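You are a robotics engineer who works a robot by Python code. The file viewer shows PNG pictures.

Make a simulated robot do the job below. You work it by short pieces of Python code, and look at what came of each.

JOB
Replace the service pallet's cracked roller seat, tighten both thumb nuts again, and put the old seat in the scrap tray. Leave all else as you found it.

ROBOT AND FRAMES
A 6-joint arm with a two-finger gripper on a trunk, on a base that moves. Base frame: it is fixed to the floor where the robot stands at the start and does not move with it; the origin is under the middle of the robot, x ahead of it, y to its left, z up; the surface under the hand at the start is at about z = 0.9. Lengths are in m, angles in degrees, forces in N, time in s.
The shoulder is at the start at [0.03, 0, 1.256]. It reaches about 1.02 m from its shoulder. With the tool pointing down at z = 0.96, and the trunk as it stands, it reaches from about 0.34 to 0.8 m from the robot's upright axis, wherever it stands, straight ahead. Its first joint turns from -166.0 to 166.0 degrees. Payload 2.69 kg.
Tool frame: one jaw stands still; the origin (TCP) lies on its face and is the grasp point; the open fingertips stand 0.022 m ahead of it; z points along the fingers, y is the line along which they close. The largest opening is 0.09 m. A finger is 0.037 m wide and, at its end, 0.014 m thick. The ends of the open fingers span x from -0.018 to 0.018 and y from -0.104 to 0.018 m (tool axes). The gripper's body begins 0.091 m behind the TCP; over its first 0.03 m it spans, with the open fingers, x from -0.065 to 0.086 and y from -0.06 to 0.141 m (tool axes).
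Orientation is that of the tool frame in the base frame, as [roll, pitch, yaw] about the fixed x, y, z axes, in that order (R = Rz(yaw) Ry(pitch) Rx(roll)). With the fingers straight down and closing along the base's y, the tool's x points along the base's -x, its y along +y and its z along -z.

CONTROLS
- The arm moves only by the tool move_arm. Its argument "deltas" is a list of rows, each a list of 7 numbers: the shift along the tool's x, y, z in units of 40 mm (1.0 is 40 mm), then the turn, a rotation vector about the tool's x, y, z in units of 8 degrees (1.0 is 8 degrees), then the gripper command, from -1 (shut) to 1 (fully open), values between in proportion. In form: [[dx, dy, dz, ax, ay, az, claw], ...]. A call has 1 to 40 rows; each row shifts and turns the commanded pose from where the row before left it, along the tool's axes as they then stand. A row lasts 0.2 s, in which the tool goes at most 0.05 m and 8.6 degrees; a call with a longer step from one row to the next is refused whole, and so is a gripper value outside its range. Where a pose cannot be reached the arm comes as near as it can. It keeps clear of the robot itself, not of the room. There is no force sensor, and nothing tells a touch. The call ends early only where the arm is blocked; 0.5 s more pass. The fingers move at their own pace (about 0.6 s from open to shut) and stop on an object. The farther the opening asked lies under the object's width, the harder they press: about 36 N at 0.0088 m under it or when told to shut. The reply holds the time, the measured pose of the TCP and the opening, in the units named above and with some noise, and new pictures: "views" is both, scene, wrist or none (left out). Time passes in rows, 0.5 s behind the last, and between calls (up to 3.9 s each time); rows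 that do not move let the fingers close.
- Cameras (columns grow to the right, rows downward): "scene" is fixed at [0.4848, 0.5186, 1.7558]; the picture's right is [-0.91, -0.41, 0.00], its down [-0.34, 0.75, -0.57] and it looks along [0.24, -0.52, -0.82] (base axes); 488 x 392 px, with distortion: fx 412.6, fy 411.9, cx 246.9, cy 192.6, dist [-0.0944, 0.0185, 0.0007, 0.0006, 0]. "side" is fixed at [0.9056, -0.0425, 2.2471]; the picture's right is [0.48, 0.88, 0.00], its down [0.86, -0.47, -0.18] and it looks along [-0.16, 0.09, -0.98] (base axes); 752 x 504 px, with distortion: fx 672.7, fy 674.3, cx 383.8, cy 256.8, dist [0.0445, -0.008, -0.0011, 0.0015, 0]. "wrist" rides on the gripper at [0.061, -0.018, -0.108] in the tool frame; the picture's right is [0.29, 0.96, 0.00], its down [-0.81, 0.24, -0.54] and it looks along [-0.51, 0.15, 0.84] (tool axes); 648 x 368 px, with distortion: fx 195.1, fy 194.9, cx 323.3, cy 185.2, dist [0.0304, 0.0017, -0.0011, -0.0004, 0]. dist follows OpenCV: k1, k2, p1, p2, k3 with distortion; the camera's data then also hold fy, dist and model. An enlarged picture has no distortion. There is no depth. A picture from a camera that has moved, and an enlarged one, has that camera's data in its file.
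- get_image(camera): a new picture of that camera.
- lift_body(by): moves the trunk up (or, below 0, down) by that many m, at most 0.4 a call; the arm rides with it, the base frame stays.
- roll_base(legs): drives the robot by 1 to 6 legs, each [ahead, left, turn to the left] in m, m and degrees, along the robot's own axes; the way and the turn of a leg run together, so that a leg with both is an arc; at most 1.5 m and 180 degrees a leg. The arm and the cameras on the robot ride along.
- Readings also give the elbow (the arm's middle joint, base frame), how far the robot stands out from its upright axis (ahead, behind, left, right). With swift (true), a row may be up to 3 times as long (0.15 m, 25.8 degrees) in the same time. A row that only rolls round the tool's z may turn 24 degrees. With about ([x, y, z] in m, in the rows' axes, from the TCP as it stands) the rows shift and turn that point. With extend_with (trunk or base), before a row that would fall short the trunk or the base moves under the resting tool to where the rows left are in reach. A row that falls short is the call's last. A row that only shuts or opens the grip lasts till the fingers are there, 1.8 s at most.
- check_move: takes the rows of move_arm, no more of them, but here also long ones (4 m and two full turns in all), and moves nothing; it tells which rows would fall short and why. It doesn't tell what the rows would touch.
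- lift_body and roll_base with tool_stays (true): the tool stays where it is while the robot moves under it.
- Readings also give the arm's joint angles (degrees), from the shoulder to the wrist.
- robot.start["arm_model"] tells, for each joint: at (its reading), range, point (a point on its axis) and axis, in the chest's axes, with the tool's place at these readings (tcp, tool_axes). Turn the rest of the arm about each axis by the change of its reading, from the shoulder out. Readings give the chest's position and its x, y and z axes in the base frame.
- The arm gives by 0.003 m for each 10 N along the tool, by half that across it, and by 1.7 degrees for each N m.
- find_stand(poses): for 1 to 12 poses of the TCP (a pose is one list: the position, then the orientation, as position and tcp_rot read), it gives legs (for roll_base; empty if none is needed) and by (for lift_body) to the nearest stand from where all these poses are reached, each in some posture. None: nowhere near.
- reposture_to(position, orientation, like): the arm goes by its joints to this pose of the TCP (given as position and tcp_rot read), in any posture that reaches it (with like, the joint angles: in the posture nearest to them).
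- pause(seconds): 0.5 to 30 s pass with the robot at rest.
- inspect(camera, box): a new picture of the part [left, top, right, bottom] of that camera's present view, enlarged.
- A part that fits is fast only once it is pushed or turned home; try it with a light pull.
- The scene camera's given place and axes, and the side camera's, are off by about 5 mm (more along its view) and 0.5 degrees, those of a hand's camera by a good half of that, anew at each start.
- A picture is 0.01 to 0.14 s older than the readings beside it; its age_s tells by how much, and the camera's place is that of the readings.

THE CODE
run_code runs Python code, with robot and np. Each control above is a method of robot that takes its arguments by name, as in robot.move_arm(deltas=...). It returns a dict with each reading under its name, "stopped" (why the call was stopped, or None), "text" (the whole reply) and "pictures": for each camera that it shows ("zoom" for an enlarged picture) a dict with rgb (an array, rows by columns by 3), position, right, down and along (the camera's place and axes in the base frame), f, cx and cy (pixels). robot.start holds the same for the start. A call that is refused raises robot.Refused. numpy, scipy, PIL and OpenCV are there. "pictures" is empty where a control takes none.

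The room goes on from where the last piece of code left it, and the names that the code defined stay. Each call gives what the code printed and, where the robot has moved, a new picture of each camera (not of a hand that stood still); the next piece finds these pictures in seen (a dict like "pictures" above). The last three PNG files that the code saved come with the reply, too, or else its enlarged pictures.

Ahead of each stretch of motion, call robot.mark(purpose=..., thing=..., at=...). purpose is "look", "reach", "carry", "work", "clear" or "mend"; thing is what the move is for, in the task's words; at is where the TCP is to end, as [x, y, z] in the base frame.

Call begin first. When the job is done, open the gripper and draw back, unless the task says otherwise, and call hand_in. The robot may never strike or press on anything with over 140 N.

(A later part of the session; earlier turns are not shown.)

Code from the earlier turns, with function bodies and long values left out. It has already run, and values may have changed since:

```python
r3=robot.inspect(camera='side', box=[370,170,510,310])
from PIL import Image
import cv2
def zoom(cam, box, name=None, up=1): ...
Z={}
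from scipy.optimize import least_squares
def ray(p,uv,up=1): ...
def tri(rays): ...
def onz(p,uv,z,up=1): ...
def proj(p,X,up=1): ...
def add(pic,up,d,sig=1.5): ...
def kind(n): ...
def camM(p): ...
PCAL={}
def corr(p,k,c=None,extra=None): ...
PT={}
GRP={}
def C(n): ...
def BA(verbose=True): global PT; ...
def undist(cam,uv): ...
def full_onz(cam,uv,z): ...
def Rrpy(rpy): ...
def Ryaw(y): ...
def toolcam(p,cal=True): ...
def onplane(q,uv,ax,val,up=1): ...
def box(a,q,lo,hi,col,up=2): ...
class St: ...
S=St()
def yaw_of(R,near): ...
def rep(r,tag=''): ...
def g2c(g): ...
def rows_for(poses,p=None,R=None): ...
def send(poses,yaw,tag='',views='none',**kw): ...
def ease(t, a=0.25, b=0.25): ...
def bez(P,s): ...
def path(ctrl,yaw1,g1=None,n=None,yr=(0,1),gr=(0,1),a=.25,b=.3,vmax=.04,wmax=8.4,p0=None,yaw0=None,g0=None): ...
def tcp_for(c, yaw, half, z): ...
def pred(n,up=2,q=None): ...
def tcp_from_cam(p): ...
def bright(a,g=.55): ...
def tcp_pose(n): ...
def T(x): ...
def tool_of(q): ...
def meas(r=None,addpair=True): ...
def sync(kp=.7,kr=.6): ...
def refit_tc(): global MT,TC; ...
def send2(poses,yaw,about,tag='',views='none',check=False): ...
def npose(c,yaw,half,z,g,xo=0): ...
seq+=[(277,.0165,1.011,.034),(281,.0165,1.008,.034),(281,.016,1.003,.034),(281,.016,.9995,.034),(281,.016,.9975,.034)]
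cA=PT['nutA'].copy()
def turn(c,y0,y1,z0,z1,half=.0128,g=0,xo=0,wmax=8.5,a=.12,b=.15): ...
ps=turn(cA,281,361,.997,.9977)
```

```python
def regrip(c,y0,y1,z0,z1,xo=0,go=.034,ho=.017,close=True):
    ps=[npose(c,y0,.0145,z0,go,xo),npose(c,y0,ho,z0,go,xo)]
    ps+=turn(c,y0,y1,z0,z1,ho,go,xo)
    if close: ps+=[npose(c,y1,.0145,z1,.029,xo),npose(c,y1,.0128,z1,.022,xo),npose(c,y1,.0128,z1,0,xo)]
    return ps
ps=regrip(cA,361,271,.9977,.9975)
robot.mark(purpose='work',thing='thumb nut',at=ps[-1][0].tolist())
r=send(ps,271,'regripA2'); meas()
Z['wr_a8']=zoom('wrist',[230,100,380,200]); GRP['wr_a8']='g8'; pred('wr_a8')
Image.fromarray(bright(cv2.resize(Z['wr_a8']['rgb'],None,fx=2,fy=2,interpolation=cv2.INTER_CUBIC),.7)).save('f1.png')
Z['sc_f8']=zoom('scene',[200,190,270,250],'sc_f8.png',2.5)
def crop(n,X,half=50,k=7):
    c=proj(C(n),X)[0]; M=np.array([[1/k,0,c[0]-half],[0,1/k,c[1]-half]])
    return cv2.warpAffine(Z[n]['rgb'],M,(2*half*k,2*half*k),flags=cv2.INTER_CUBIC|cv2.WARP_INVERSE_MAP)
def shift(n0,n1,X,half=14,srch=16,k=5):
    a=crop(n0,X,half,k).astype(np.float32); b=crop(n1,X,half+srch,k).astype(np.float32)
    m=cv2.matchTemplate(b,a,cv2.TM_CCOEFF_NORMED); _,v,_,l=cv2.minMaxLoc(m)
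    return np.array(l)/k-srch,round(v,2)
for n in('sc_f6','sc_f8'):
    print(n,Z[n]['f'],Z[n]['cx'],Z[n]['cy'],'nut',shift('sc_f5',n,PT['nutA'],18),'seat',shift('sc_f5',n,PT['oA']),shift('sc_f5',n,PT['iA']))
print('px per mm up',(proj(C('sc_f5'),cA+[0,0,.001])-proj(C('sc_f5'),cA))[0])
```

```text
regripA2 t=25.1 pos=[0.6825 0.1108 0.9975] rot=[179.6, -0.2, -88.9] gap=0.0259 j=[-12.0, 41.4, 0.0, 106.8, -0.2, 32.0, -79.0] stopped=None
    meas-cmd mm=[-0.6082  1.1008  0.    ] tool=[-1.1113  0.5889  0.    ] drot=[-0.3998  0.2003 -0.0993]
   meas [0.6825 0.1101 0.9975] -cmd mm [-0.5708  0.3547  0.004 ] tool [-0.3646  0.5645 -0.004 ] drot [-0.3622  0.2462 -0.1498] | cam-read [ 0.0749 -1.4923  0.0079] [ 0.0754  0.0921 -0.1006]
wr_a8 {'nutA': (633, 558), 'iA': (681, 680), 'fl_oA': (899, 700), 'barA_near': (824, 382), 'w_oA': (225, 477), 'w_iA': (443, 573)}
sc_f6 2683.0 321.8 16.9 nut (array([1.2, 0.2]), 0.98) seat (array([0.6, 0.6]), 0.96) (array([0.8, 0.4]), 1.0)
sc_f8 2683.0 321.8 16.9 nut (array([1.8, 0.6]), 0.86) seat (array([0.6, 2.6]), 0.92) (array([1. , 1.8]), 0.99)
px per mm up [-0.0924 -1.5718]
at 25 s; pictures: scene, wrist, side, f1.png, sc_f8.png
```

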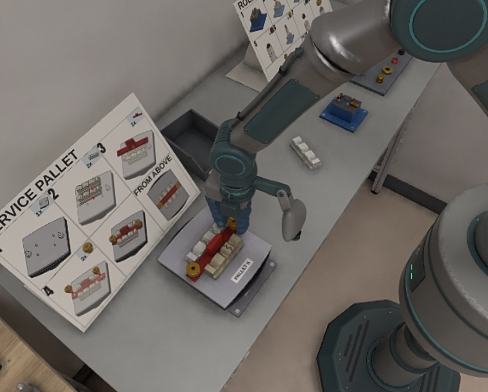

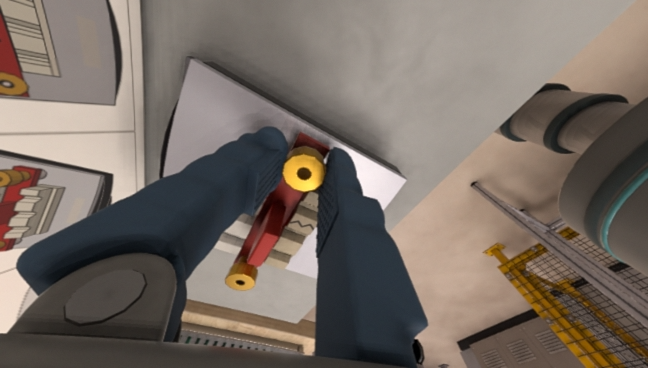

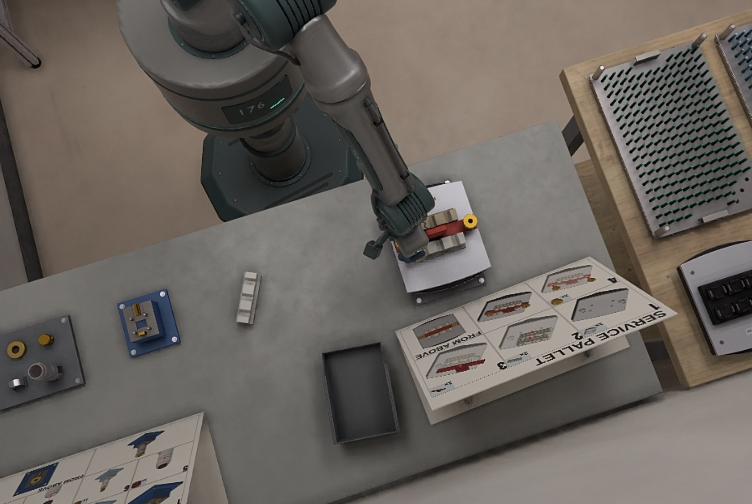

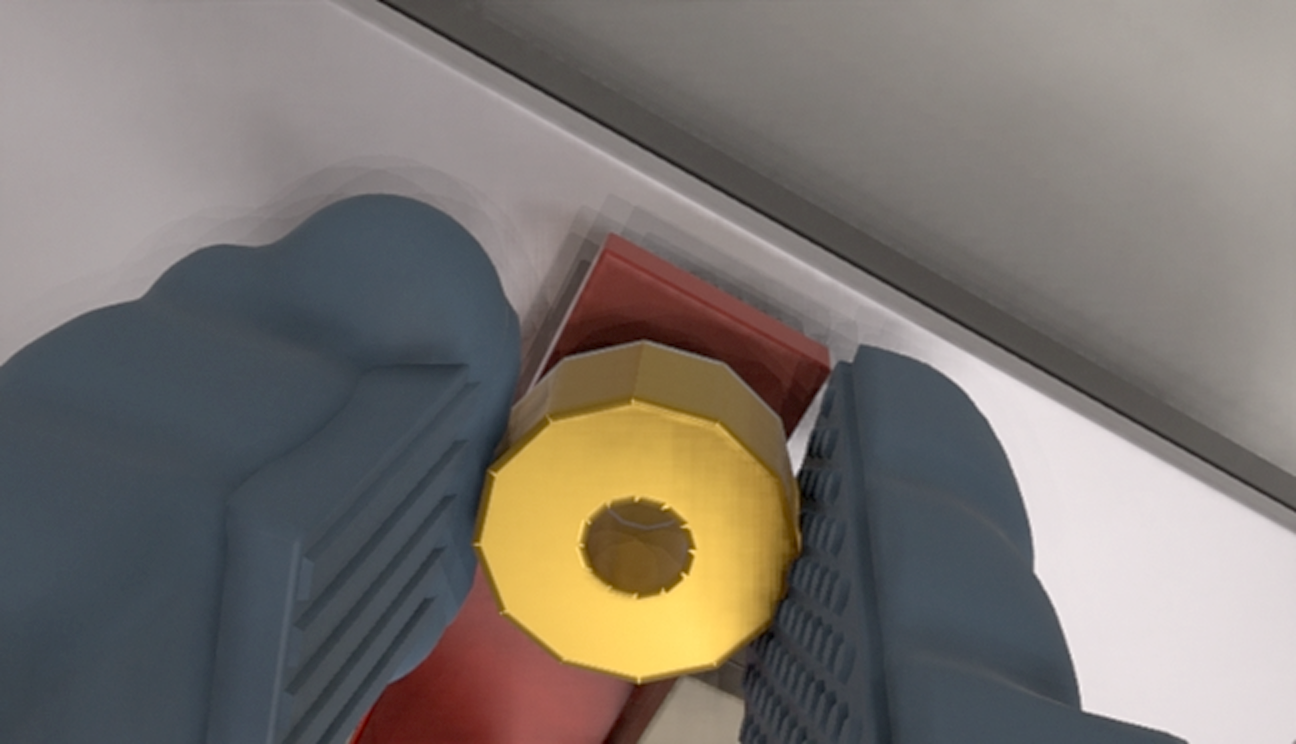

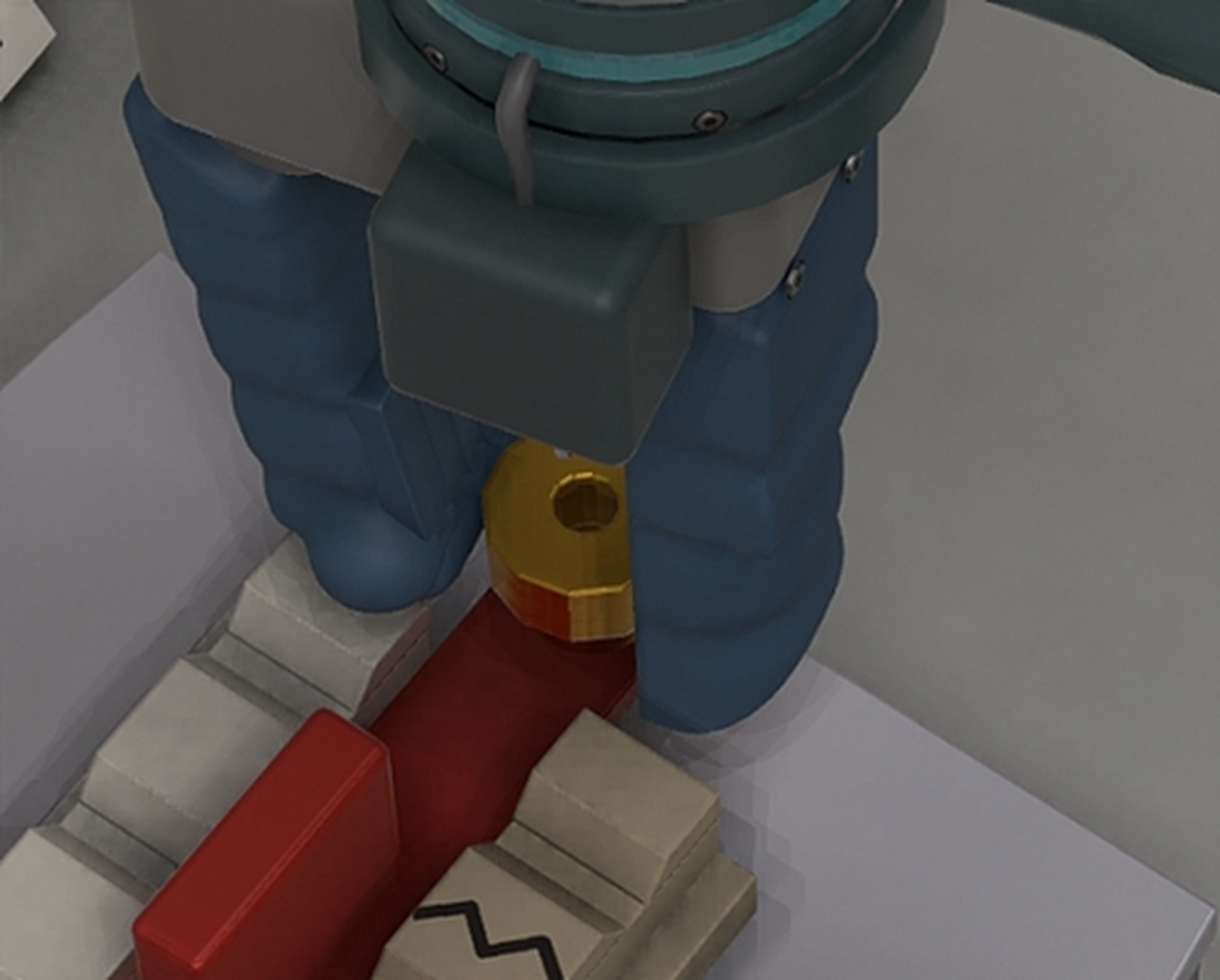

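```python
REF=['oA','iA','w_iA','h_nA','h_nB']
PT['pal_nearA']=onz(C('sc_f5'),(1210,905),PT['lab1'][2],2.5)
def state(n):
    out=[]
    for k in ['nutA','oA','iA','h_nA','pal_nearA','pal_farA']:
        s,v=shift('sc_f5',n,PT[k],12 if k=='nutA' else 10); out.append(f'{k}:{s[0]:.1f},{s[1]:.1f}({v})')
    print(n,' '.join(out))
state('sc_f6');state('sc_f7');state('sc_f8')
ps=turn(cA,271,361,.9975,.9985)
robot.mark(purpose='work',thing='thumb nut',at=ps[-1][0].tolist())
r=send(ps,361,'turnA2'); meas()
Z['sc_f9']=zoom('scene',[200,190,270,250]); state('sc_f9')
ps=regrip(cA,361,273,.9985,.998,xo=.001)
r=send(ps,273,'regripA3'); meas()
Z['wr_a10']=zoom('wrist',[230,100,380,200]); GRP['wr_a10']='g10'; pred('wr_a10')
Image.fromarray(bright(cv2.resize(Z['wr_a10']['rgb'],None,fx=2,fy=2,interpolation=cv2.INTER_CUBIC),.7)).save('f1.png')
Z['sc_f10']=zoom('scene',[200,190,270,250],'sc_f10.png',2.5); state('sc_f10')
```

```text
sc_f6 nutA:1.2,0.2(0.99) oA:0.6,0.6(0.96) iA:0.8,0.4(1.0) h_nA:0.8,0.2(0.99) pal_nearA:0.0,1.6(0.99) pal_farA:1.0,13.4(0.94)
sc_f7 nutA:3.8,-0.2(0.22) oA:0.4,0.6(0.92) iA:15.8,-14.8(0.75) h_nA:0.6,3.0(0.63) pal_nearA:0.0,1.4(0.99) pal_farA:12.2,2.0(0.53)
sc_f8 nutA:2.4,0.4(0.94) oA:0.6,2.4(0.92) iA:1.0,1.8(0.99) h_nA:1.4,0.4(0.98) pal_nearA:0.0,5.0(0.99) pal_farA:4.2,-10.6(0.96)
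turnA2 t=28.1 pos=[0.6939 0.0966 0.9978] rot=[179.9, 0.2, 0.8] gap=0.0259 j=[-10.4, 42.1, 0.0, 105.0, -0.4, 33.0, -170.1] stopped=None
    meas-cmd mm=[-2.2297 -0.5245 -0.7   ] tool=[-2.2385  0.4855  0.7   ] drot=[-0.0997 -0.2002  0.1998]
   meas [0.6941 0.0971 0.9976] -cmd mm [-2.0413 -0.0058 -0.8577] tool [-2.0411 -0.0298  0.8577] drot [-0.1667 -0.1901  0.1901] | cam-read [ 0.3768  1.0374 -0.3155] [-0.1342  0.0204 -0.0193]
sc_f9 nutA:-16.0,-13.8(0.18) oA:0.6,2.2(0.95) iA:16.0,-11.8(0.7) h_nA:1.4,3.6(0.6) pal_nearA:0.0,4.8(0.99) pal_farA:5.0,-15.8(0.6)
regripA3 t=31.9 pos=[0.6802 0.1106 0.9984] rot=[179.7, -0.1, -87.1] gap=0.0259 j=[-12.1, 41.2, 0.0, 106.9, -0.3, 31.9, -80.4] stopped=None
    meas-cmd mm=[-2.8715  0.3487  0.4   ] tool=[-0.4985  2.8493 -0.4   ] drot=[-0.3001  0.0997  0.1003]
   meas [0.6811 0.1109 0.9979] -cmd mm [-1.9854  0.62   -0.0982] tool [-0.7231  1.9502  0.0982] drot [-0.223   0.2172  0.1235] | cam-read [ 1.7722  0.5427 -0.9964] [0.1543 0.2348 0.0472]
wr_a10 {'nutA': (633, 535), 'iA': (676, 663), 'fl_oA': (893, 690), 'barA_near': (829, 365), 'w_oA': (220, 443), 'w_iA': (439, 548)}
sc_f10 nutA:4.4,0.8(0.93) oA:2.0,3.4(0.9) iA:2.8,2.6(0.99) h_nA:3.0,0.8(0.98) pal_nearA:0.0,9.6(0.98) pal_farA:4.2,-6.6(0.95)
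at 32 s; pictures: scene, wrist, side, f1.png, sc_f10.png
```

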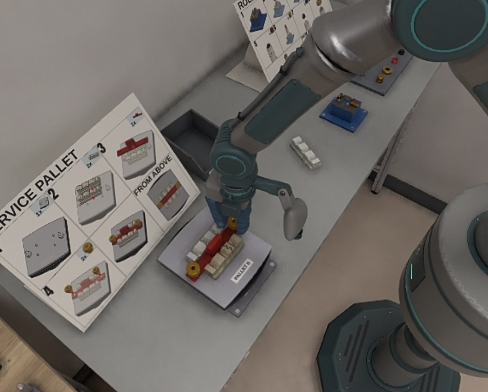

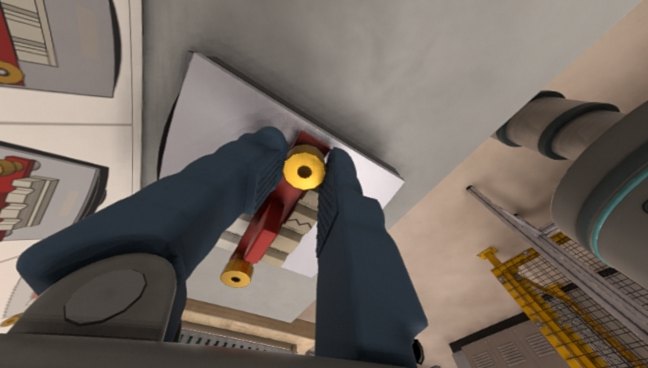

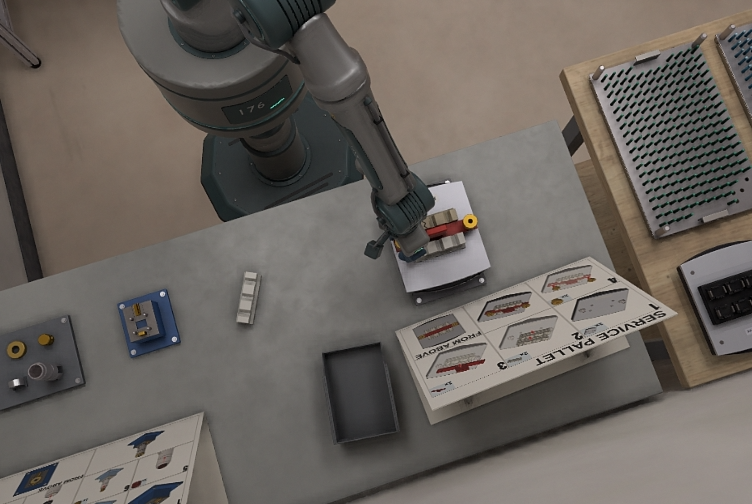

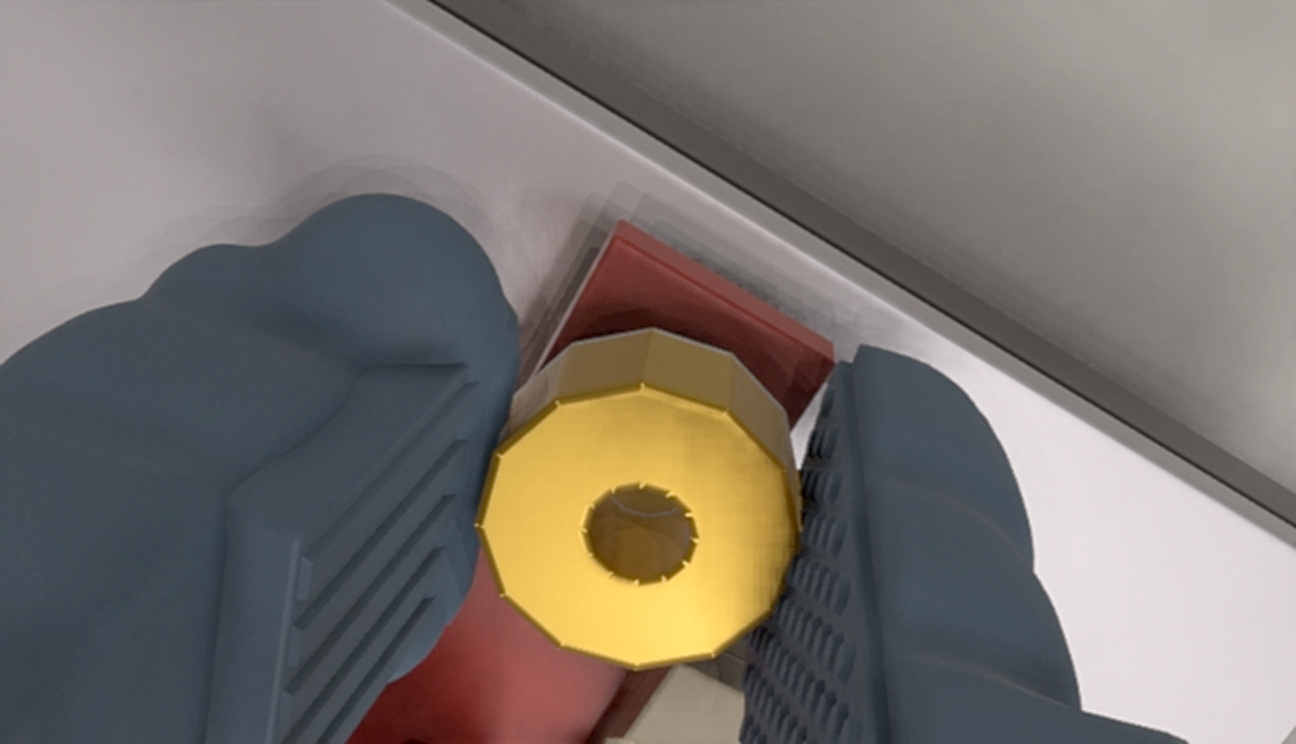

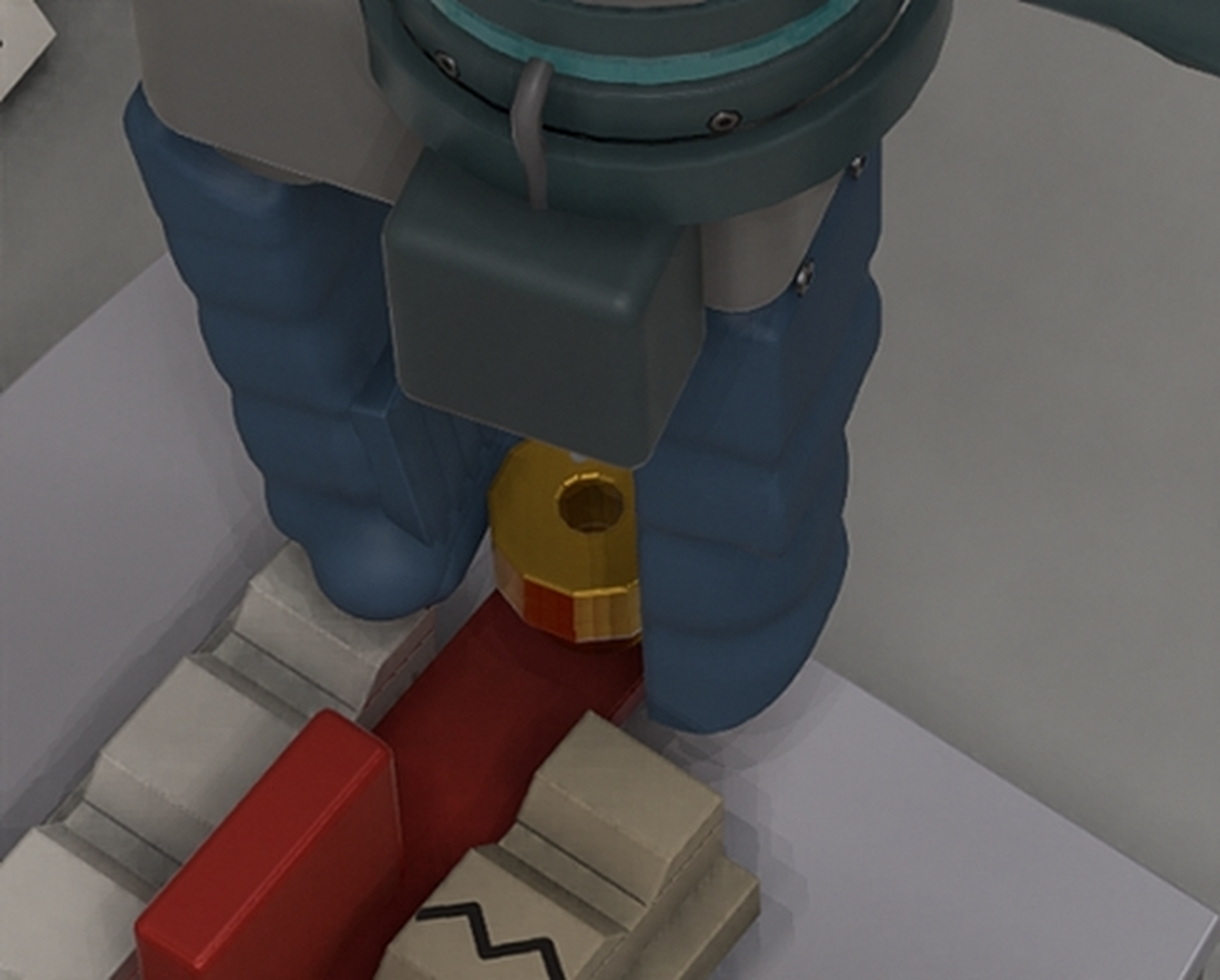

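```python
PT0={k:v.copy() for k,v in PT.items()}
PC=(PT0['nutA']+PT0['nutB'])/2
q=C('sc_p'); zt=PT0['iA'][2]; zp=PT0['lab1'][2]
REFP={k:PT0[k] for k in ['oA','iA','oB','iB','w_oA','w_iA','w_oB','w_iB','lab1','lab2','lab4','fl_oA','fl_oB']}
for i,(uv,z) in enumerate([((1062,703),zp),((895,915),zp),((985,795),zp),((775,495),zt),((515,255),zt),((390,402),zt),((640,563),zt)]): REFP[f'r{i}']=onz(q,uv,z,2.5)
OLD=['oA','iA','oB','iB','fl_oA','fl_oB','r3','r6']
PAL=np.zeros(3)
def palT(X,s=None):
    s=PAL if s is None else s; X=np.array(X,float); c,n=np.cos(s[2]),np.sin(s[2]); d=X[:2]-PC[:2]
    return np.array([PC[0]+s[0]+c*d[0]-n*d[1],PC[1]+s[1]+n*d[0]+c*d[1],X[2]])
def pallet(save=None,skip=(),nuts=('nutA','nutB'),verbose=False):
    global PAL
    Z['sc_now']=zoom('scene',[175,212,256,282],save,2.5); q=C('sc_p'); M={}
    for k,X in REFP.items():
        if k in skip: continue
        s,v=shift('sc_p','sc_now',X,9,12)
        if v>.9: M[k]=s
    f=lambda s:np.concatenate([(proj(q,palT(REFP[k],s))-proj(q,REFP[k]))[0]-m for k,m in M.items()])
    so=least_squares(f,PAL,loss='cauchy',f_scale=.3,x_scale=[1e-3,1e-3,1e-2]); PAL=so.x
    print(f'pallet dx,dy mm {PAL[:2]*1000} rot {np.degrees(PAL[2]):.2f} n={len(M)} med res {np.median(np.abs(so.fun)):.2f}')
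    if verbose: print(dict(zip(M,np.round(so.fun.reshape(-1,2),1).tolist())))
    for k in nuts:
        s,v=shift('sc_p','sc_now',PT0[k],15,26); e=s-(proj(q,palT(PT0[k]))-proj(q,PT0[k]))[0]
        u=(proj(q,PT0[k]+[0,0,.001])-proj(q,PT0[k]))[0]
        print(f'  {k} at {palT(PT0[k])[:2]} rise mm {e@u/(u@u):.2f} side px {np.cross(u,e)/np.linalg.norm(u):.2f} match {v}')
pallet('now.png',verbose=True)
def nutfit(x0=(.001,-.0128,.001),show=None):
    p=zoom('wrist',[255,125,363,215]); q=toolcam(p)
    g=cv2.GaussianBlur(p['rgb'].astype(np.float32),(0,0),.9)
    from scipy.ndimage import map_coordinates as mc
    from scipy.optimize import minimize
    lum=g[...,0]+g[...,1]
    def ring(x,R):
        a=x[3]+np.radians(30)*np.arange(13); V=np.stack([R*np.cos(a),R*np.sin(a)],1)
        P=np.concatenate([V[:-1]*(1-t)+V[1:]*t for t in(.2,.4,.6,.8)])
        return proj(q,np.c_[P+x[:2],np.full(len(P),x[2])])
    def val(uv): return mc(lum,[uv[:,1],uv[:,0]],order=1,mode='nearest')
    def cost(y,d=.00025):
        x=y*[1e-3,1e-3,1e-3,.1]
        return -np.mean(np.tanh((val(ring(x,.0130-d))-val(ring(x,.0130+d)))/60))-.5*np.mean(np.tanh((val(ring(x,.0048+d))-val(ring(x,.0048-d)))/60))
    best=None
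    for dx in(-3,-1.5,0,1.5,3):
      for dy in(-3,-1.5,0):
        for a in(0,2.6):
            y0=np.array([x0[0]*1e3+dx,x0[1]*1e3+dy,x0[2]*1e3,a])
            s=minimize(lambda y:cost(y,.0008),y0,method='Nelder-Mead',options=dict(maxfev=120,initial_simplex=y0+np.vstack([np.zeros(4),np.diag([1,1,2,1])])))
            if best is None or s.fun<best.fun: best=s
    s=minimize(cost,best.x,method='Nelder-Mead',options=dict(initial_simplex=best.x+np.vstack([np.zeros(4),np.diag([.3,.3,1,.3])])))
    x=s.x*[1e-3,1e-3,1e-3,.1]
    print('nut in tool mm',x[:3]*1000,'flat off deg',round((np.degrees(x[3]))%30-15,1),'score',round(-s.fun,2))
    if show:
        a=cv2.resize(bright(p['rgb'],.8),None,fx=2,fy=2,interpolation=cv2.INTER_CUBIC)
        for R in(.013,.0048):
            for uv in ring(x,R): cv2.circle(a,tuple(np.round(uv*2+.5).astype(int)),1,(255,0,255),-1)
        Image.fromarray(a).save(show)
    return x
x=nutfit(show='f1.png')
```

```text
pallet dx,dy mm [-0.7318  0.2048] rot -0.69 n=17 med res 0.26
{'iA': [-0.1, -0.4], 'oB': [0.5, -0.2], 'iB': [0.6, -0.1], 'w_oB': [-0.3, 0.9], 'w_iB': [-0.5, 1.2], 'lab1': [-0.3, 0.1], 'lab2': [-0.3, 0.1], 'lab4': [0.1, 0.3], 'fl_oA': [0.0, -0.8], 'fl_oB': [0.6, -0.2], 'r0': [-0.2, -0.0], 'r1': [0.0, 0.4], 'r2': [-0.1, 0.1], 'r3': [0.0, -0.3], 'r4': [0.3, 0.7], 'r5': [0.2, 1.0], 'r6': [0.5, -0.2]}
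  nutA at [0.6944 0.1103] rise mm 0.79 side px 0.89 match 0.88
  nutB at [0.7222 0.2438] rise mm 0.81 side px 0.29 match 0.99
nut in tool mm [  4.1162 -13.5652  -1.3968] flat off deg 1.8 score 1.46
at 32 s; pictures: now.png, f1.png
```

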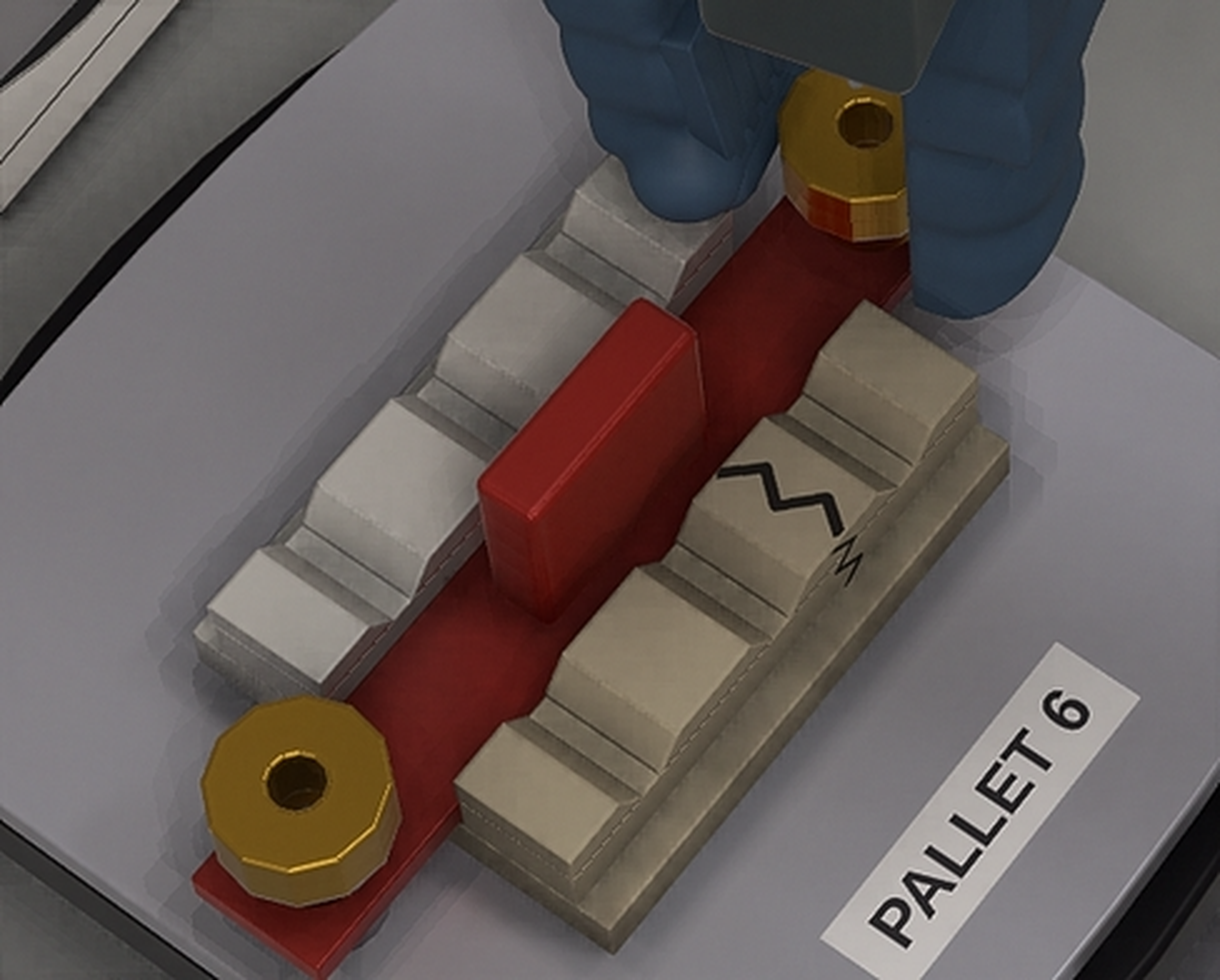

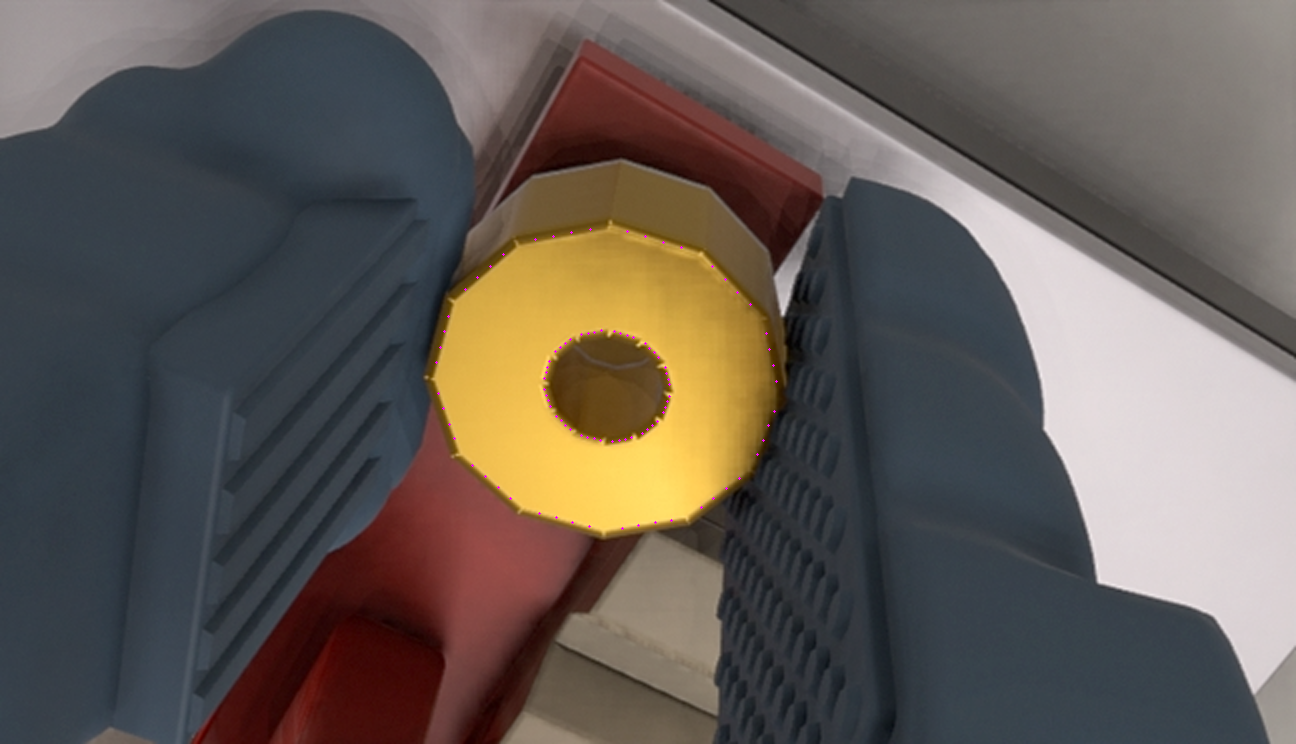

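```python
Z['si_0']=r3['pictures']['zoom']
q=C('si_0')
SREF={'cNA':onz(q,(160,131),zp),'cNB':onz(q,(452,39),zp),'cFB':onz(q,(562,346),zp),'cFA':onz(q,(260,442),zp),'P':onz(q,(350,105),zp),'6':onz(q,(281,125),zp),'nutB':PT0['nutB'],'nutA':PT0['nutA'],'w_oB':PT0['w_oB'],'w_iB':PT0['w_iB'],'oB':PT0['oB'],'w_oA':PT0['w_oA'],'bolt1':onz(q,(526,395),.913),'bolt2':onz(q,(300,467),.913)}
Z['si_now']=zoom('side',[370,170,510,310],'now.png',2)
for k,X in SREF.items():
    s,v=shift('si_0','si_now',X,15 if 'nut' in k else 9,10); d=onz(q,proj(q,X)[0]+s,X[2])-X
    print(k,X[:2],'px',s,v,'mm',d[:2]*1000)
```

```text
cNA [0.6046 0.1112] px [ -3.4 -10. ] 0.7 mm [-5.8722  1.1064]
cNB [0.637 0.278] px [2.2 0.4] 0.99 mm [0.7889 0.9495]
cFB [0.8149 0.2433] px [-2.6  1.8] 0.99 mm [ 0.1687 -1.7324]
cFA [0.7813 0.0749] px [-4.  -2.6] 0.99 mm [-2.2656 -1.1898]
P [0.6424 0.2098] px [ 1.4 -1.2] 0.33 mm [-0.2195  1.0132]
6 [0.6339 0.171 ] px [5.  7.2] 0.29 mm [4.8874 0.3976]
nutB [0.7222 0.2437] px [-0.2  0.8] 0.99 mm [ 0.3252 -0.313 ]
nutA [0.6959 0.1099] px [ 5.2 10. ] 0.19 mm [ 6.025  -0.2329]
w_oB [0.753  0.2193] px [-1.8  0.4] 0.9 mm [-0.277  -0.9498]
w_iB [0.7317 0.2235] px [-1.2  0.4] 0.99 mm [-0.1216 -0.6718]
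oB [0.6845 0.2326] px [ 1.2 -0.2] 0.99 mm [0.217  0.6208]
w_oA [0.7338 0.1211] px [ 8.2 10. ] 0.18 mm [6.8073 1.1514]
bolt1 [0.8259 0.2213] px [0. 0.] 0.99 mm [-0.  0.]
bolt2 [0.8    0.0915] px [0. 0.] 0.98 mm [-0.  0.]
at 32 s; pictures: now.png
```

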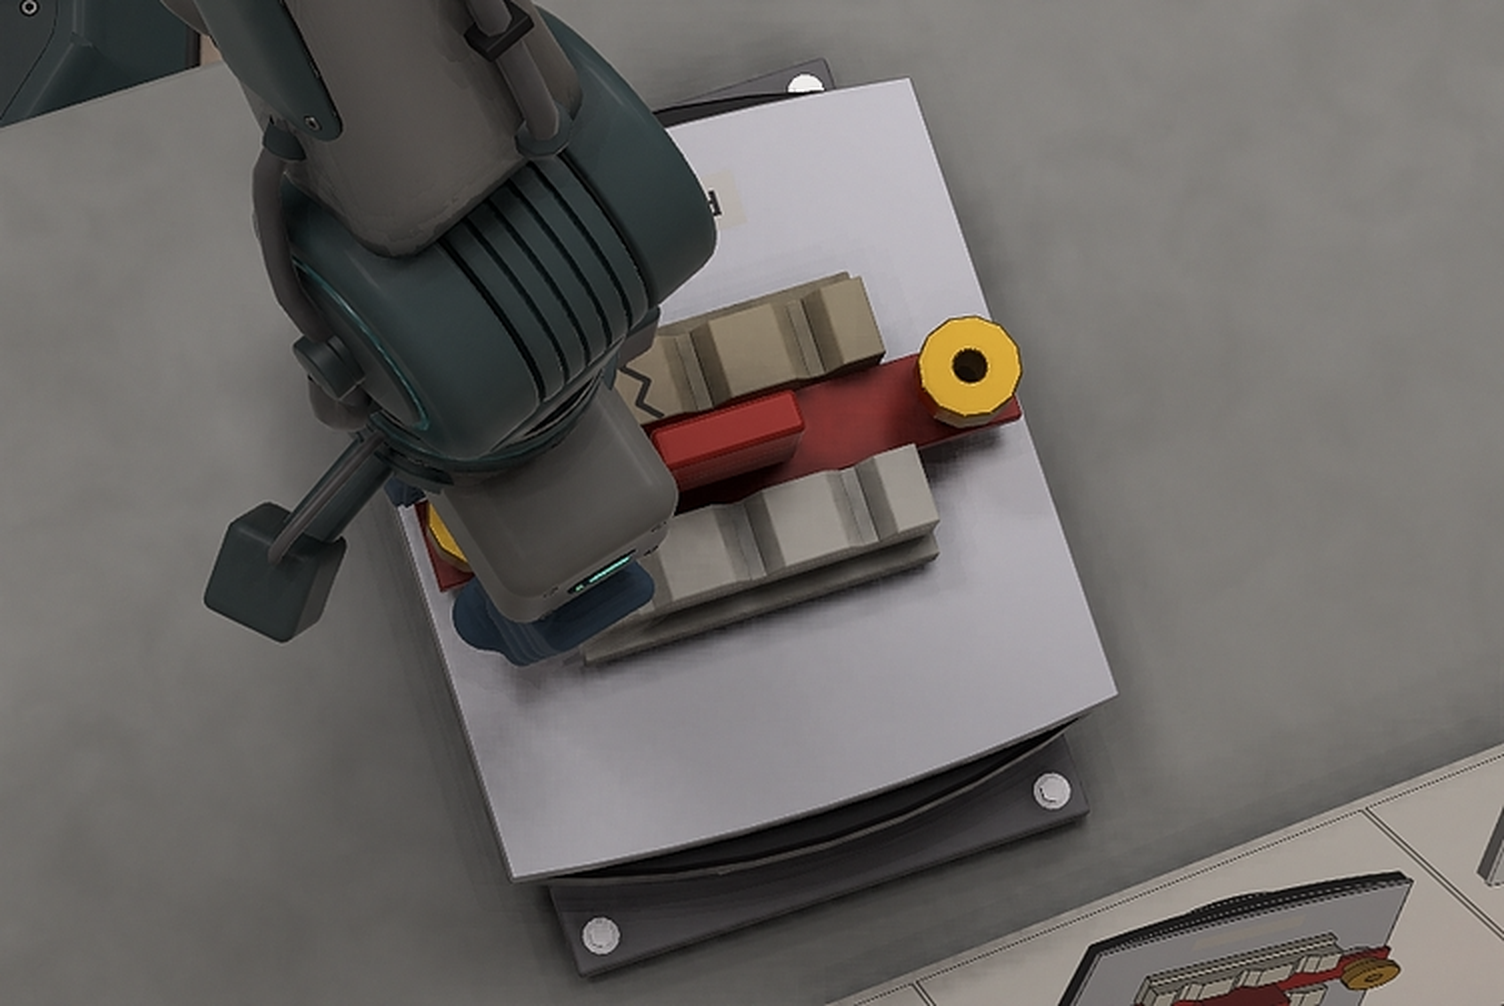

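```python
def pallet_side(save=None):
    global PAL
    Z['si_now']=zoom('side',[370,170,510,310],save,2); q=C('si_0'); M={}
    for k in('cNA','cNB','cFB','cFA'):
        X=SREF[k]; 
        s,v=shift('si_0','si_now',X,9,14)
        if v>.96: M[k]=(onz(q,proj(q,X)[0]+s,X[2])-X)[:2]
    if len(M)>=2:
        so=least_squares(lambda s:np.concatenate([(palT(SREF[k],s)-SREF[k])[:2]-m for k,m in M.items()])*1000,PAL,x_scale=[1e-3,1e-3,1e-2]); PAL=so.x
        print(f'pallet dx,dy mm {PAL[:2]*1000} rot {np.degrees(PAL[2]):.2f} {list(M)} res {np.abs(so.fun).max():.2f}  A {palT(PT0["nutA"])[:2]} B {palT(PT0["nutB"])[:2]}')
    else: print('pallet not seen',M)
def rise(k,save=None):
    Z['sc_now']=zoom('scene',[175,212,256,282],save,2.5); q=C('sc_p')
    s,v=shift('sc_p','sc_now',PT0[k],14,26); e=s-(proj(q,palT(PT0[k]))-proj(q,PT0[k]))[0]
    u=(proj(q,PT0[k]+[0,0,.001])-proj(q,PT0[k]))[0]
    print(f'  {k} rise mm {e@u/(u@u):.2f} side px {(u[0]*e[1]-u[1]*e[0])/np.linalg.norm(u):.2f} match {v}')
pallet_side(); rise('nutA'); rise('nutB')
cA=palT(PT0['nutA'])
ps=turn(cA,273,361,.998,1.0005,half=.0133,xo=.002)
robot.mark(purpose='work',thing='thumb nut',at=ps[-1][0].tolist())
r=send(ps,361,'turnA3'); meas(); pallet_side()
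Z['wr_a11']=zoom('wrist',[200,70,410,220]); GRP['wr_a11']='g11'
Image.fromarray(bright(cv2.resize(Z['wr_a11']['rgb'],None,fx=2,fy=2,interpolation=cv2.INTER_CUBIC),.7)).save('f1.png')
Z['sc_f11']=zoom('scene',[200,190,270,250],'sc_f11.png',2.5)
```

```text
pallet dx,dy mm [-0.7587 -0.1276] rot -0.85 ['cNB', 'cFB', 'cFA'] res 0.05  A [0.6942 0.11  ] B [0.7224 0.2434]
  nutA rise mm 0.53 side px 0.24 match 0.91
  nutB rise mm -0.00 side px -0.06 match 0.99
turnA3 t=34.5 pos=[0.693  0.0968 0.9992] rot=[179.7, 0.1, 0.8] gap=0.0259 j=[-10.5, 41.7, 0.0, 105.6, -0.6, 32.7, -169.8] stopped=None
    meas-cmd mm=[ 0.6169  0.1347 -1.3   ] tool=[ 0.6192 -0.1239  1.3   ] drot=[-0.2998 -0.1005  0.1997]
   meas [0.6927 0.097  0.9994] -cmd mm [ 0.2691  0.3308 -1.1434] tool [ 0.2749 -0.326   1.1434] drot [-0.3158 -0.1389  0.1611] | cam-read [-0.6956  0.3922  0.3132] [-0.0322 -0.0764 -0.0775]
pallet dx,dy mm [-0.7811 -0.1505] rot -0.87 ['cNB', 'cFB', 'cFA'] res 0.05  A [0.6941 0.11  ] B [0.7224 0.2434]
at 34 s; pictures: scene, wrist, side, f1.png, sc_f11.png
```

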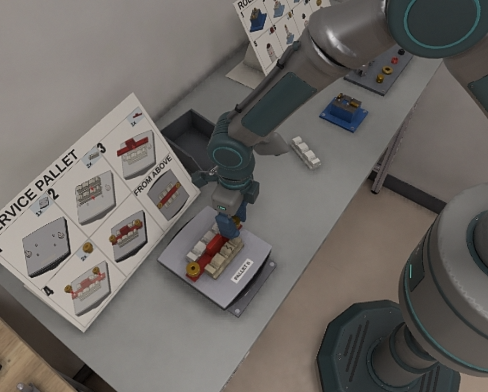

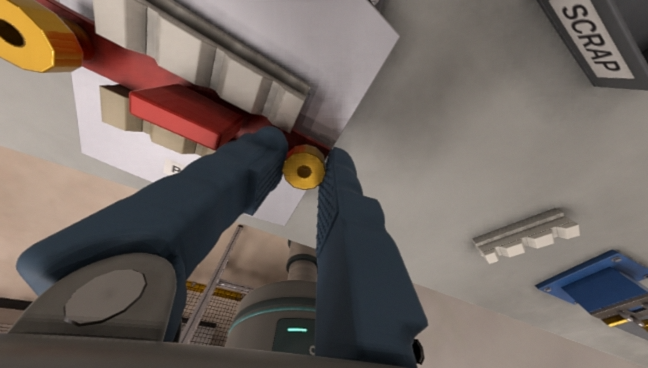

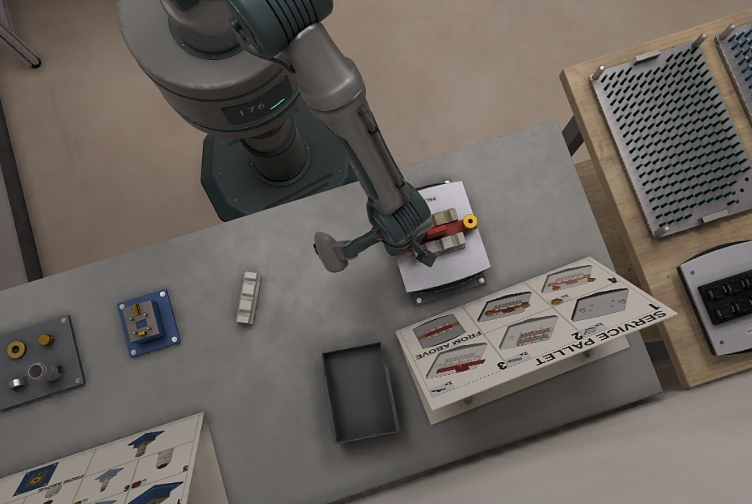

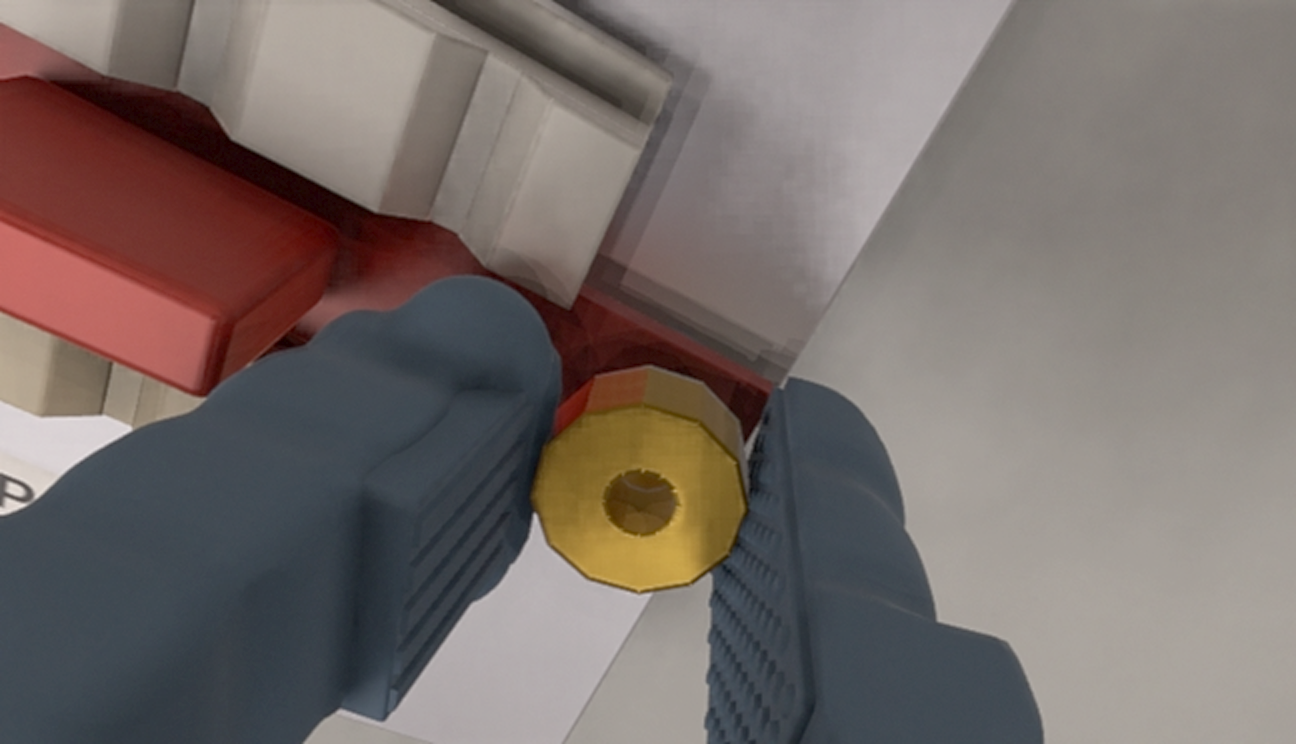

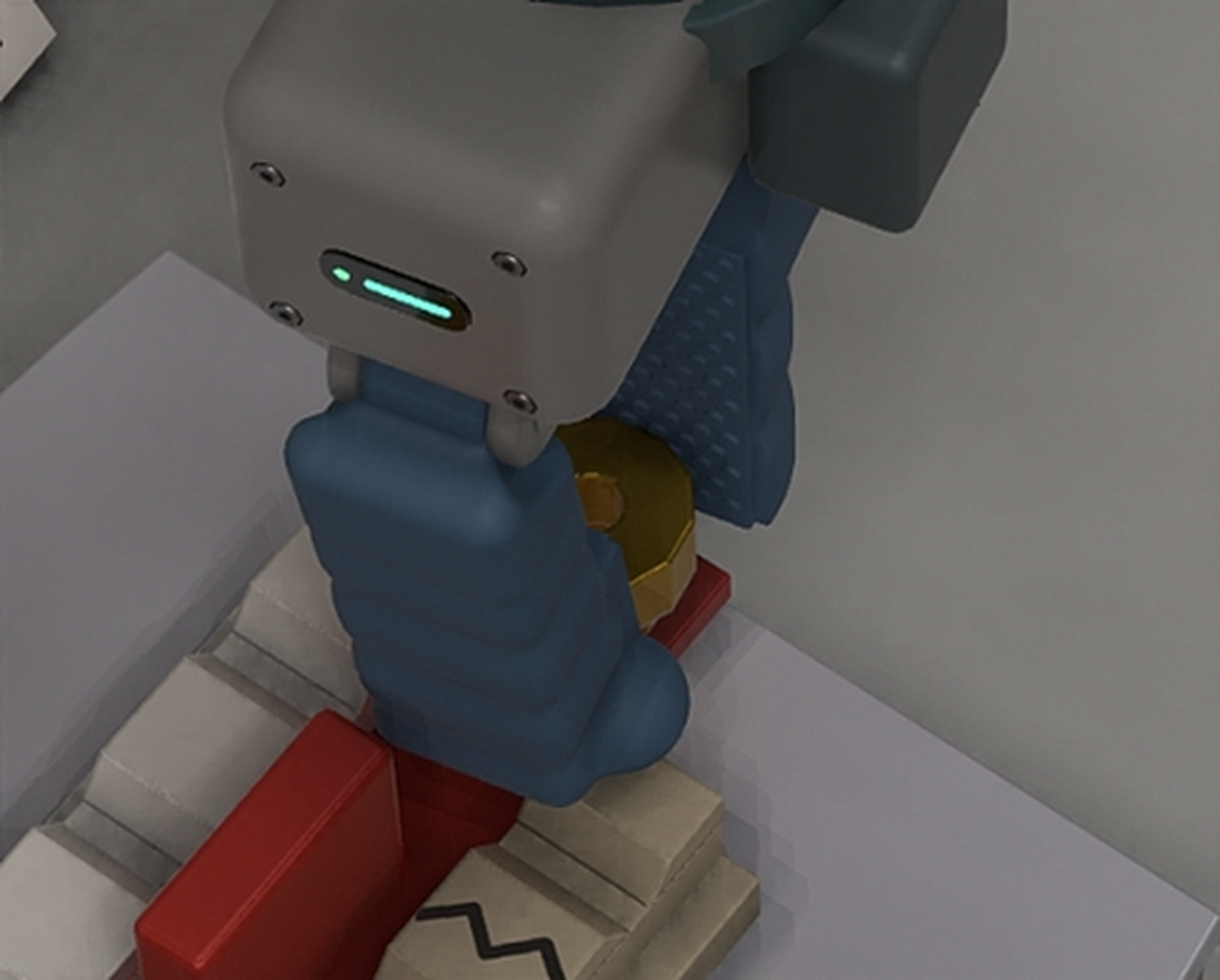

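```python
H=.0133
def soft_close(c,y,z,xo=0,h=H):
    return [npose(c,y,h+.0003,z,.0305,xo),npose(c,y,h-.0002,z,.0305,xo),npose(c,y,h-.0002,z,.026,xo),npose(c,y,h-.0002,z,.021,xo),npose(c,y,h,z,.010,xo)]
def swing(c,y0,y1,z0,z1,xo=0,go=.034,ho=.017,zo=None):
    zo=z0 if zo is None else zo
    ps=[npose(c,y0,H,zo,go,xo),npose(c,y0,ho-.001,zo,go,xo)]
    t=turn(c,y0,y1,zo,z1,ho,go,xo)
    t[-1]=npose(c,y1,ho-.0015,z1,go,xo)
    return ps+t
def shift_px(n0,n1,uv,half=8,srch=14,k=5):
    def cr(n,h):
        M=np.array([[1/k,0,uv[0]-h],[0,1/k,uv[1]-h]]); return cv2.warpAffine(Z[n]['rgb'],M,(2*h*k,2*h*k),flags=cv2.INTER_CUBIC|cv2.WARP_INVERSE_MAP).astype(np.float32)
    m=cv2.matchTemplate(cr(n1,half+srch),cr(n0,half),cv2.TM_CCOEFF_NORMED); _,v,_,l=cv2.minMaxLoc(m)
    return np.array(l)/k-srch,round(v,2)
def cycleA(tag,z):
    global cA
    ps=swing(cA,361,271,S.p[2],z,xo=.0015,zo=S.p[2]-.0015)+soft_close(cA,271,z,.0015)
    robot.mark(purpose='work',thing='thumb nut',at=ps[-1][0].tolist())
    r=send(ps,271,tag+' regrip'); meas(); pallet_side(); rise('nutA'); 
    if not .024<r['finger_gap']<.028 or r['stopped']: return False
    cA=palT(PT0['nutA'])
    ps=turn(cA,271,361,z,z+.0027,half=H,xo=.0015,g=.005)
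    robot.mark(purpose='work',thing='thumb nut',at=ps[-1][0].tolist())
    r=send(ps,361,tag+' turn'); meas(); pallet_side()
    Z['sc_e']=zoom('scene',[200,190,270,250],'sc_e.png',2.5)
    s,v=shift_px('sc_f11','sc_e',(270,227)); s2,v2=shift_px('sc_f11','sc_e',(290,319)); print('   nut px vs end of stroke 3',s,v,'seat',s2,v2,'-> mm up',-(s[1]-s2[1])/1.57)
    return True
cycleA('A4',.998)
```

```text
A4 regrip t=38.8 pos=[0.6807 0.1103 0.997 ] rot=[179.7, -0.2, -89.2] gap=0.0264 j=[-12.1, 41.3, 0.0, 107.0, -0.3, 31.8, -78.4] stopped=None
    meas-cmd mm=[-0.1265 -0.9659 -1.    ] tool=[0.9635 0.1433 1.    ] drot=[-0.3003  0.1995  0.2005]
   meas [0.6811 0.1109 0.9967] -cmd mm [ 0.306  -0.3205 -1.2571] tool [ 0.3258 -0.3004  1.2571] drot [-0.2358  0.2324  0.1896] | cam-read [ 0.865   1.2907 -0.5142] [ 0.1292  0.0656 -0.0215]
pallet dx,dy mm [-0.7909 -0.11  ] rot -0.85 ['cNB', 'cFB', 'cFA'] res 0.06  A [0.6941 0.11  ] B [0.7224 0.2434]
  nutA rise mm 0.74 side px -0.19 match 0.81
A4 turn t=41.7 pos=[0.6926 0.0961 0.9983] rot=[179.8, 0.3, 1.0] gap=0.026 j=[-10.4, 42.0, 0.0, 105.3, -0.3, 32.9, -170.4] stopped=None
    meas-cmd mm=[-0.2539 -0.5911 -2.4   ] tool=[-0.2642  0.5865  2.4   ] drot=[-0.2    -0.3    -0.0005]
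   meas [0.6928 0.0971 0.9982] -cmd mm [-0.0897  0.4263 -2.5174] tool [-0.0823 -0.4278  2.5174] drot [-0.2105 -0.325  -0.0133] | cam-read [ 0.3283  2.0348 -0.2349] [-0.021  -0.05   -0.0255]
pallet dx,dy mm [-0.7811 -0.1505] rot -0.87 ['cNB', 'cFB', 'cFA'] res 0.05  A [0.6941 0.11  ] B [0.7224 0.2434]
   nut px vs end of stroke 3 [ 0.  -0.6] 0.96 seat [0. 0.] 0.98 -> mm up 0.38216560509554115
at 42 s; pictures: scene, wrist, side, sc_e.png
```

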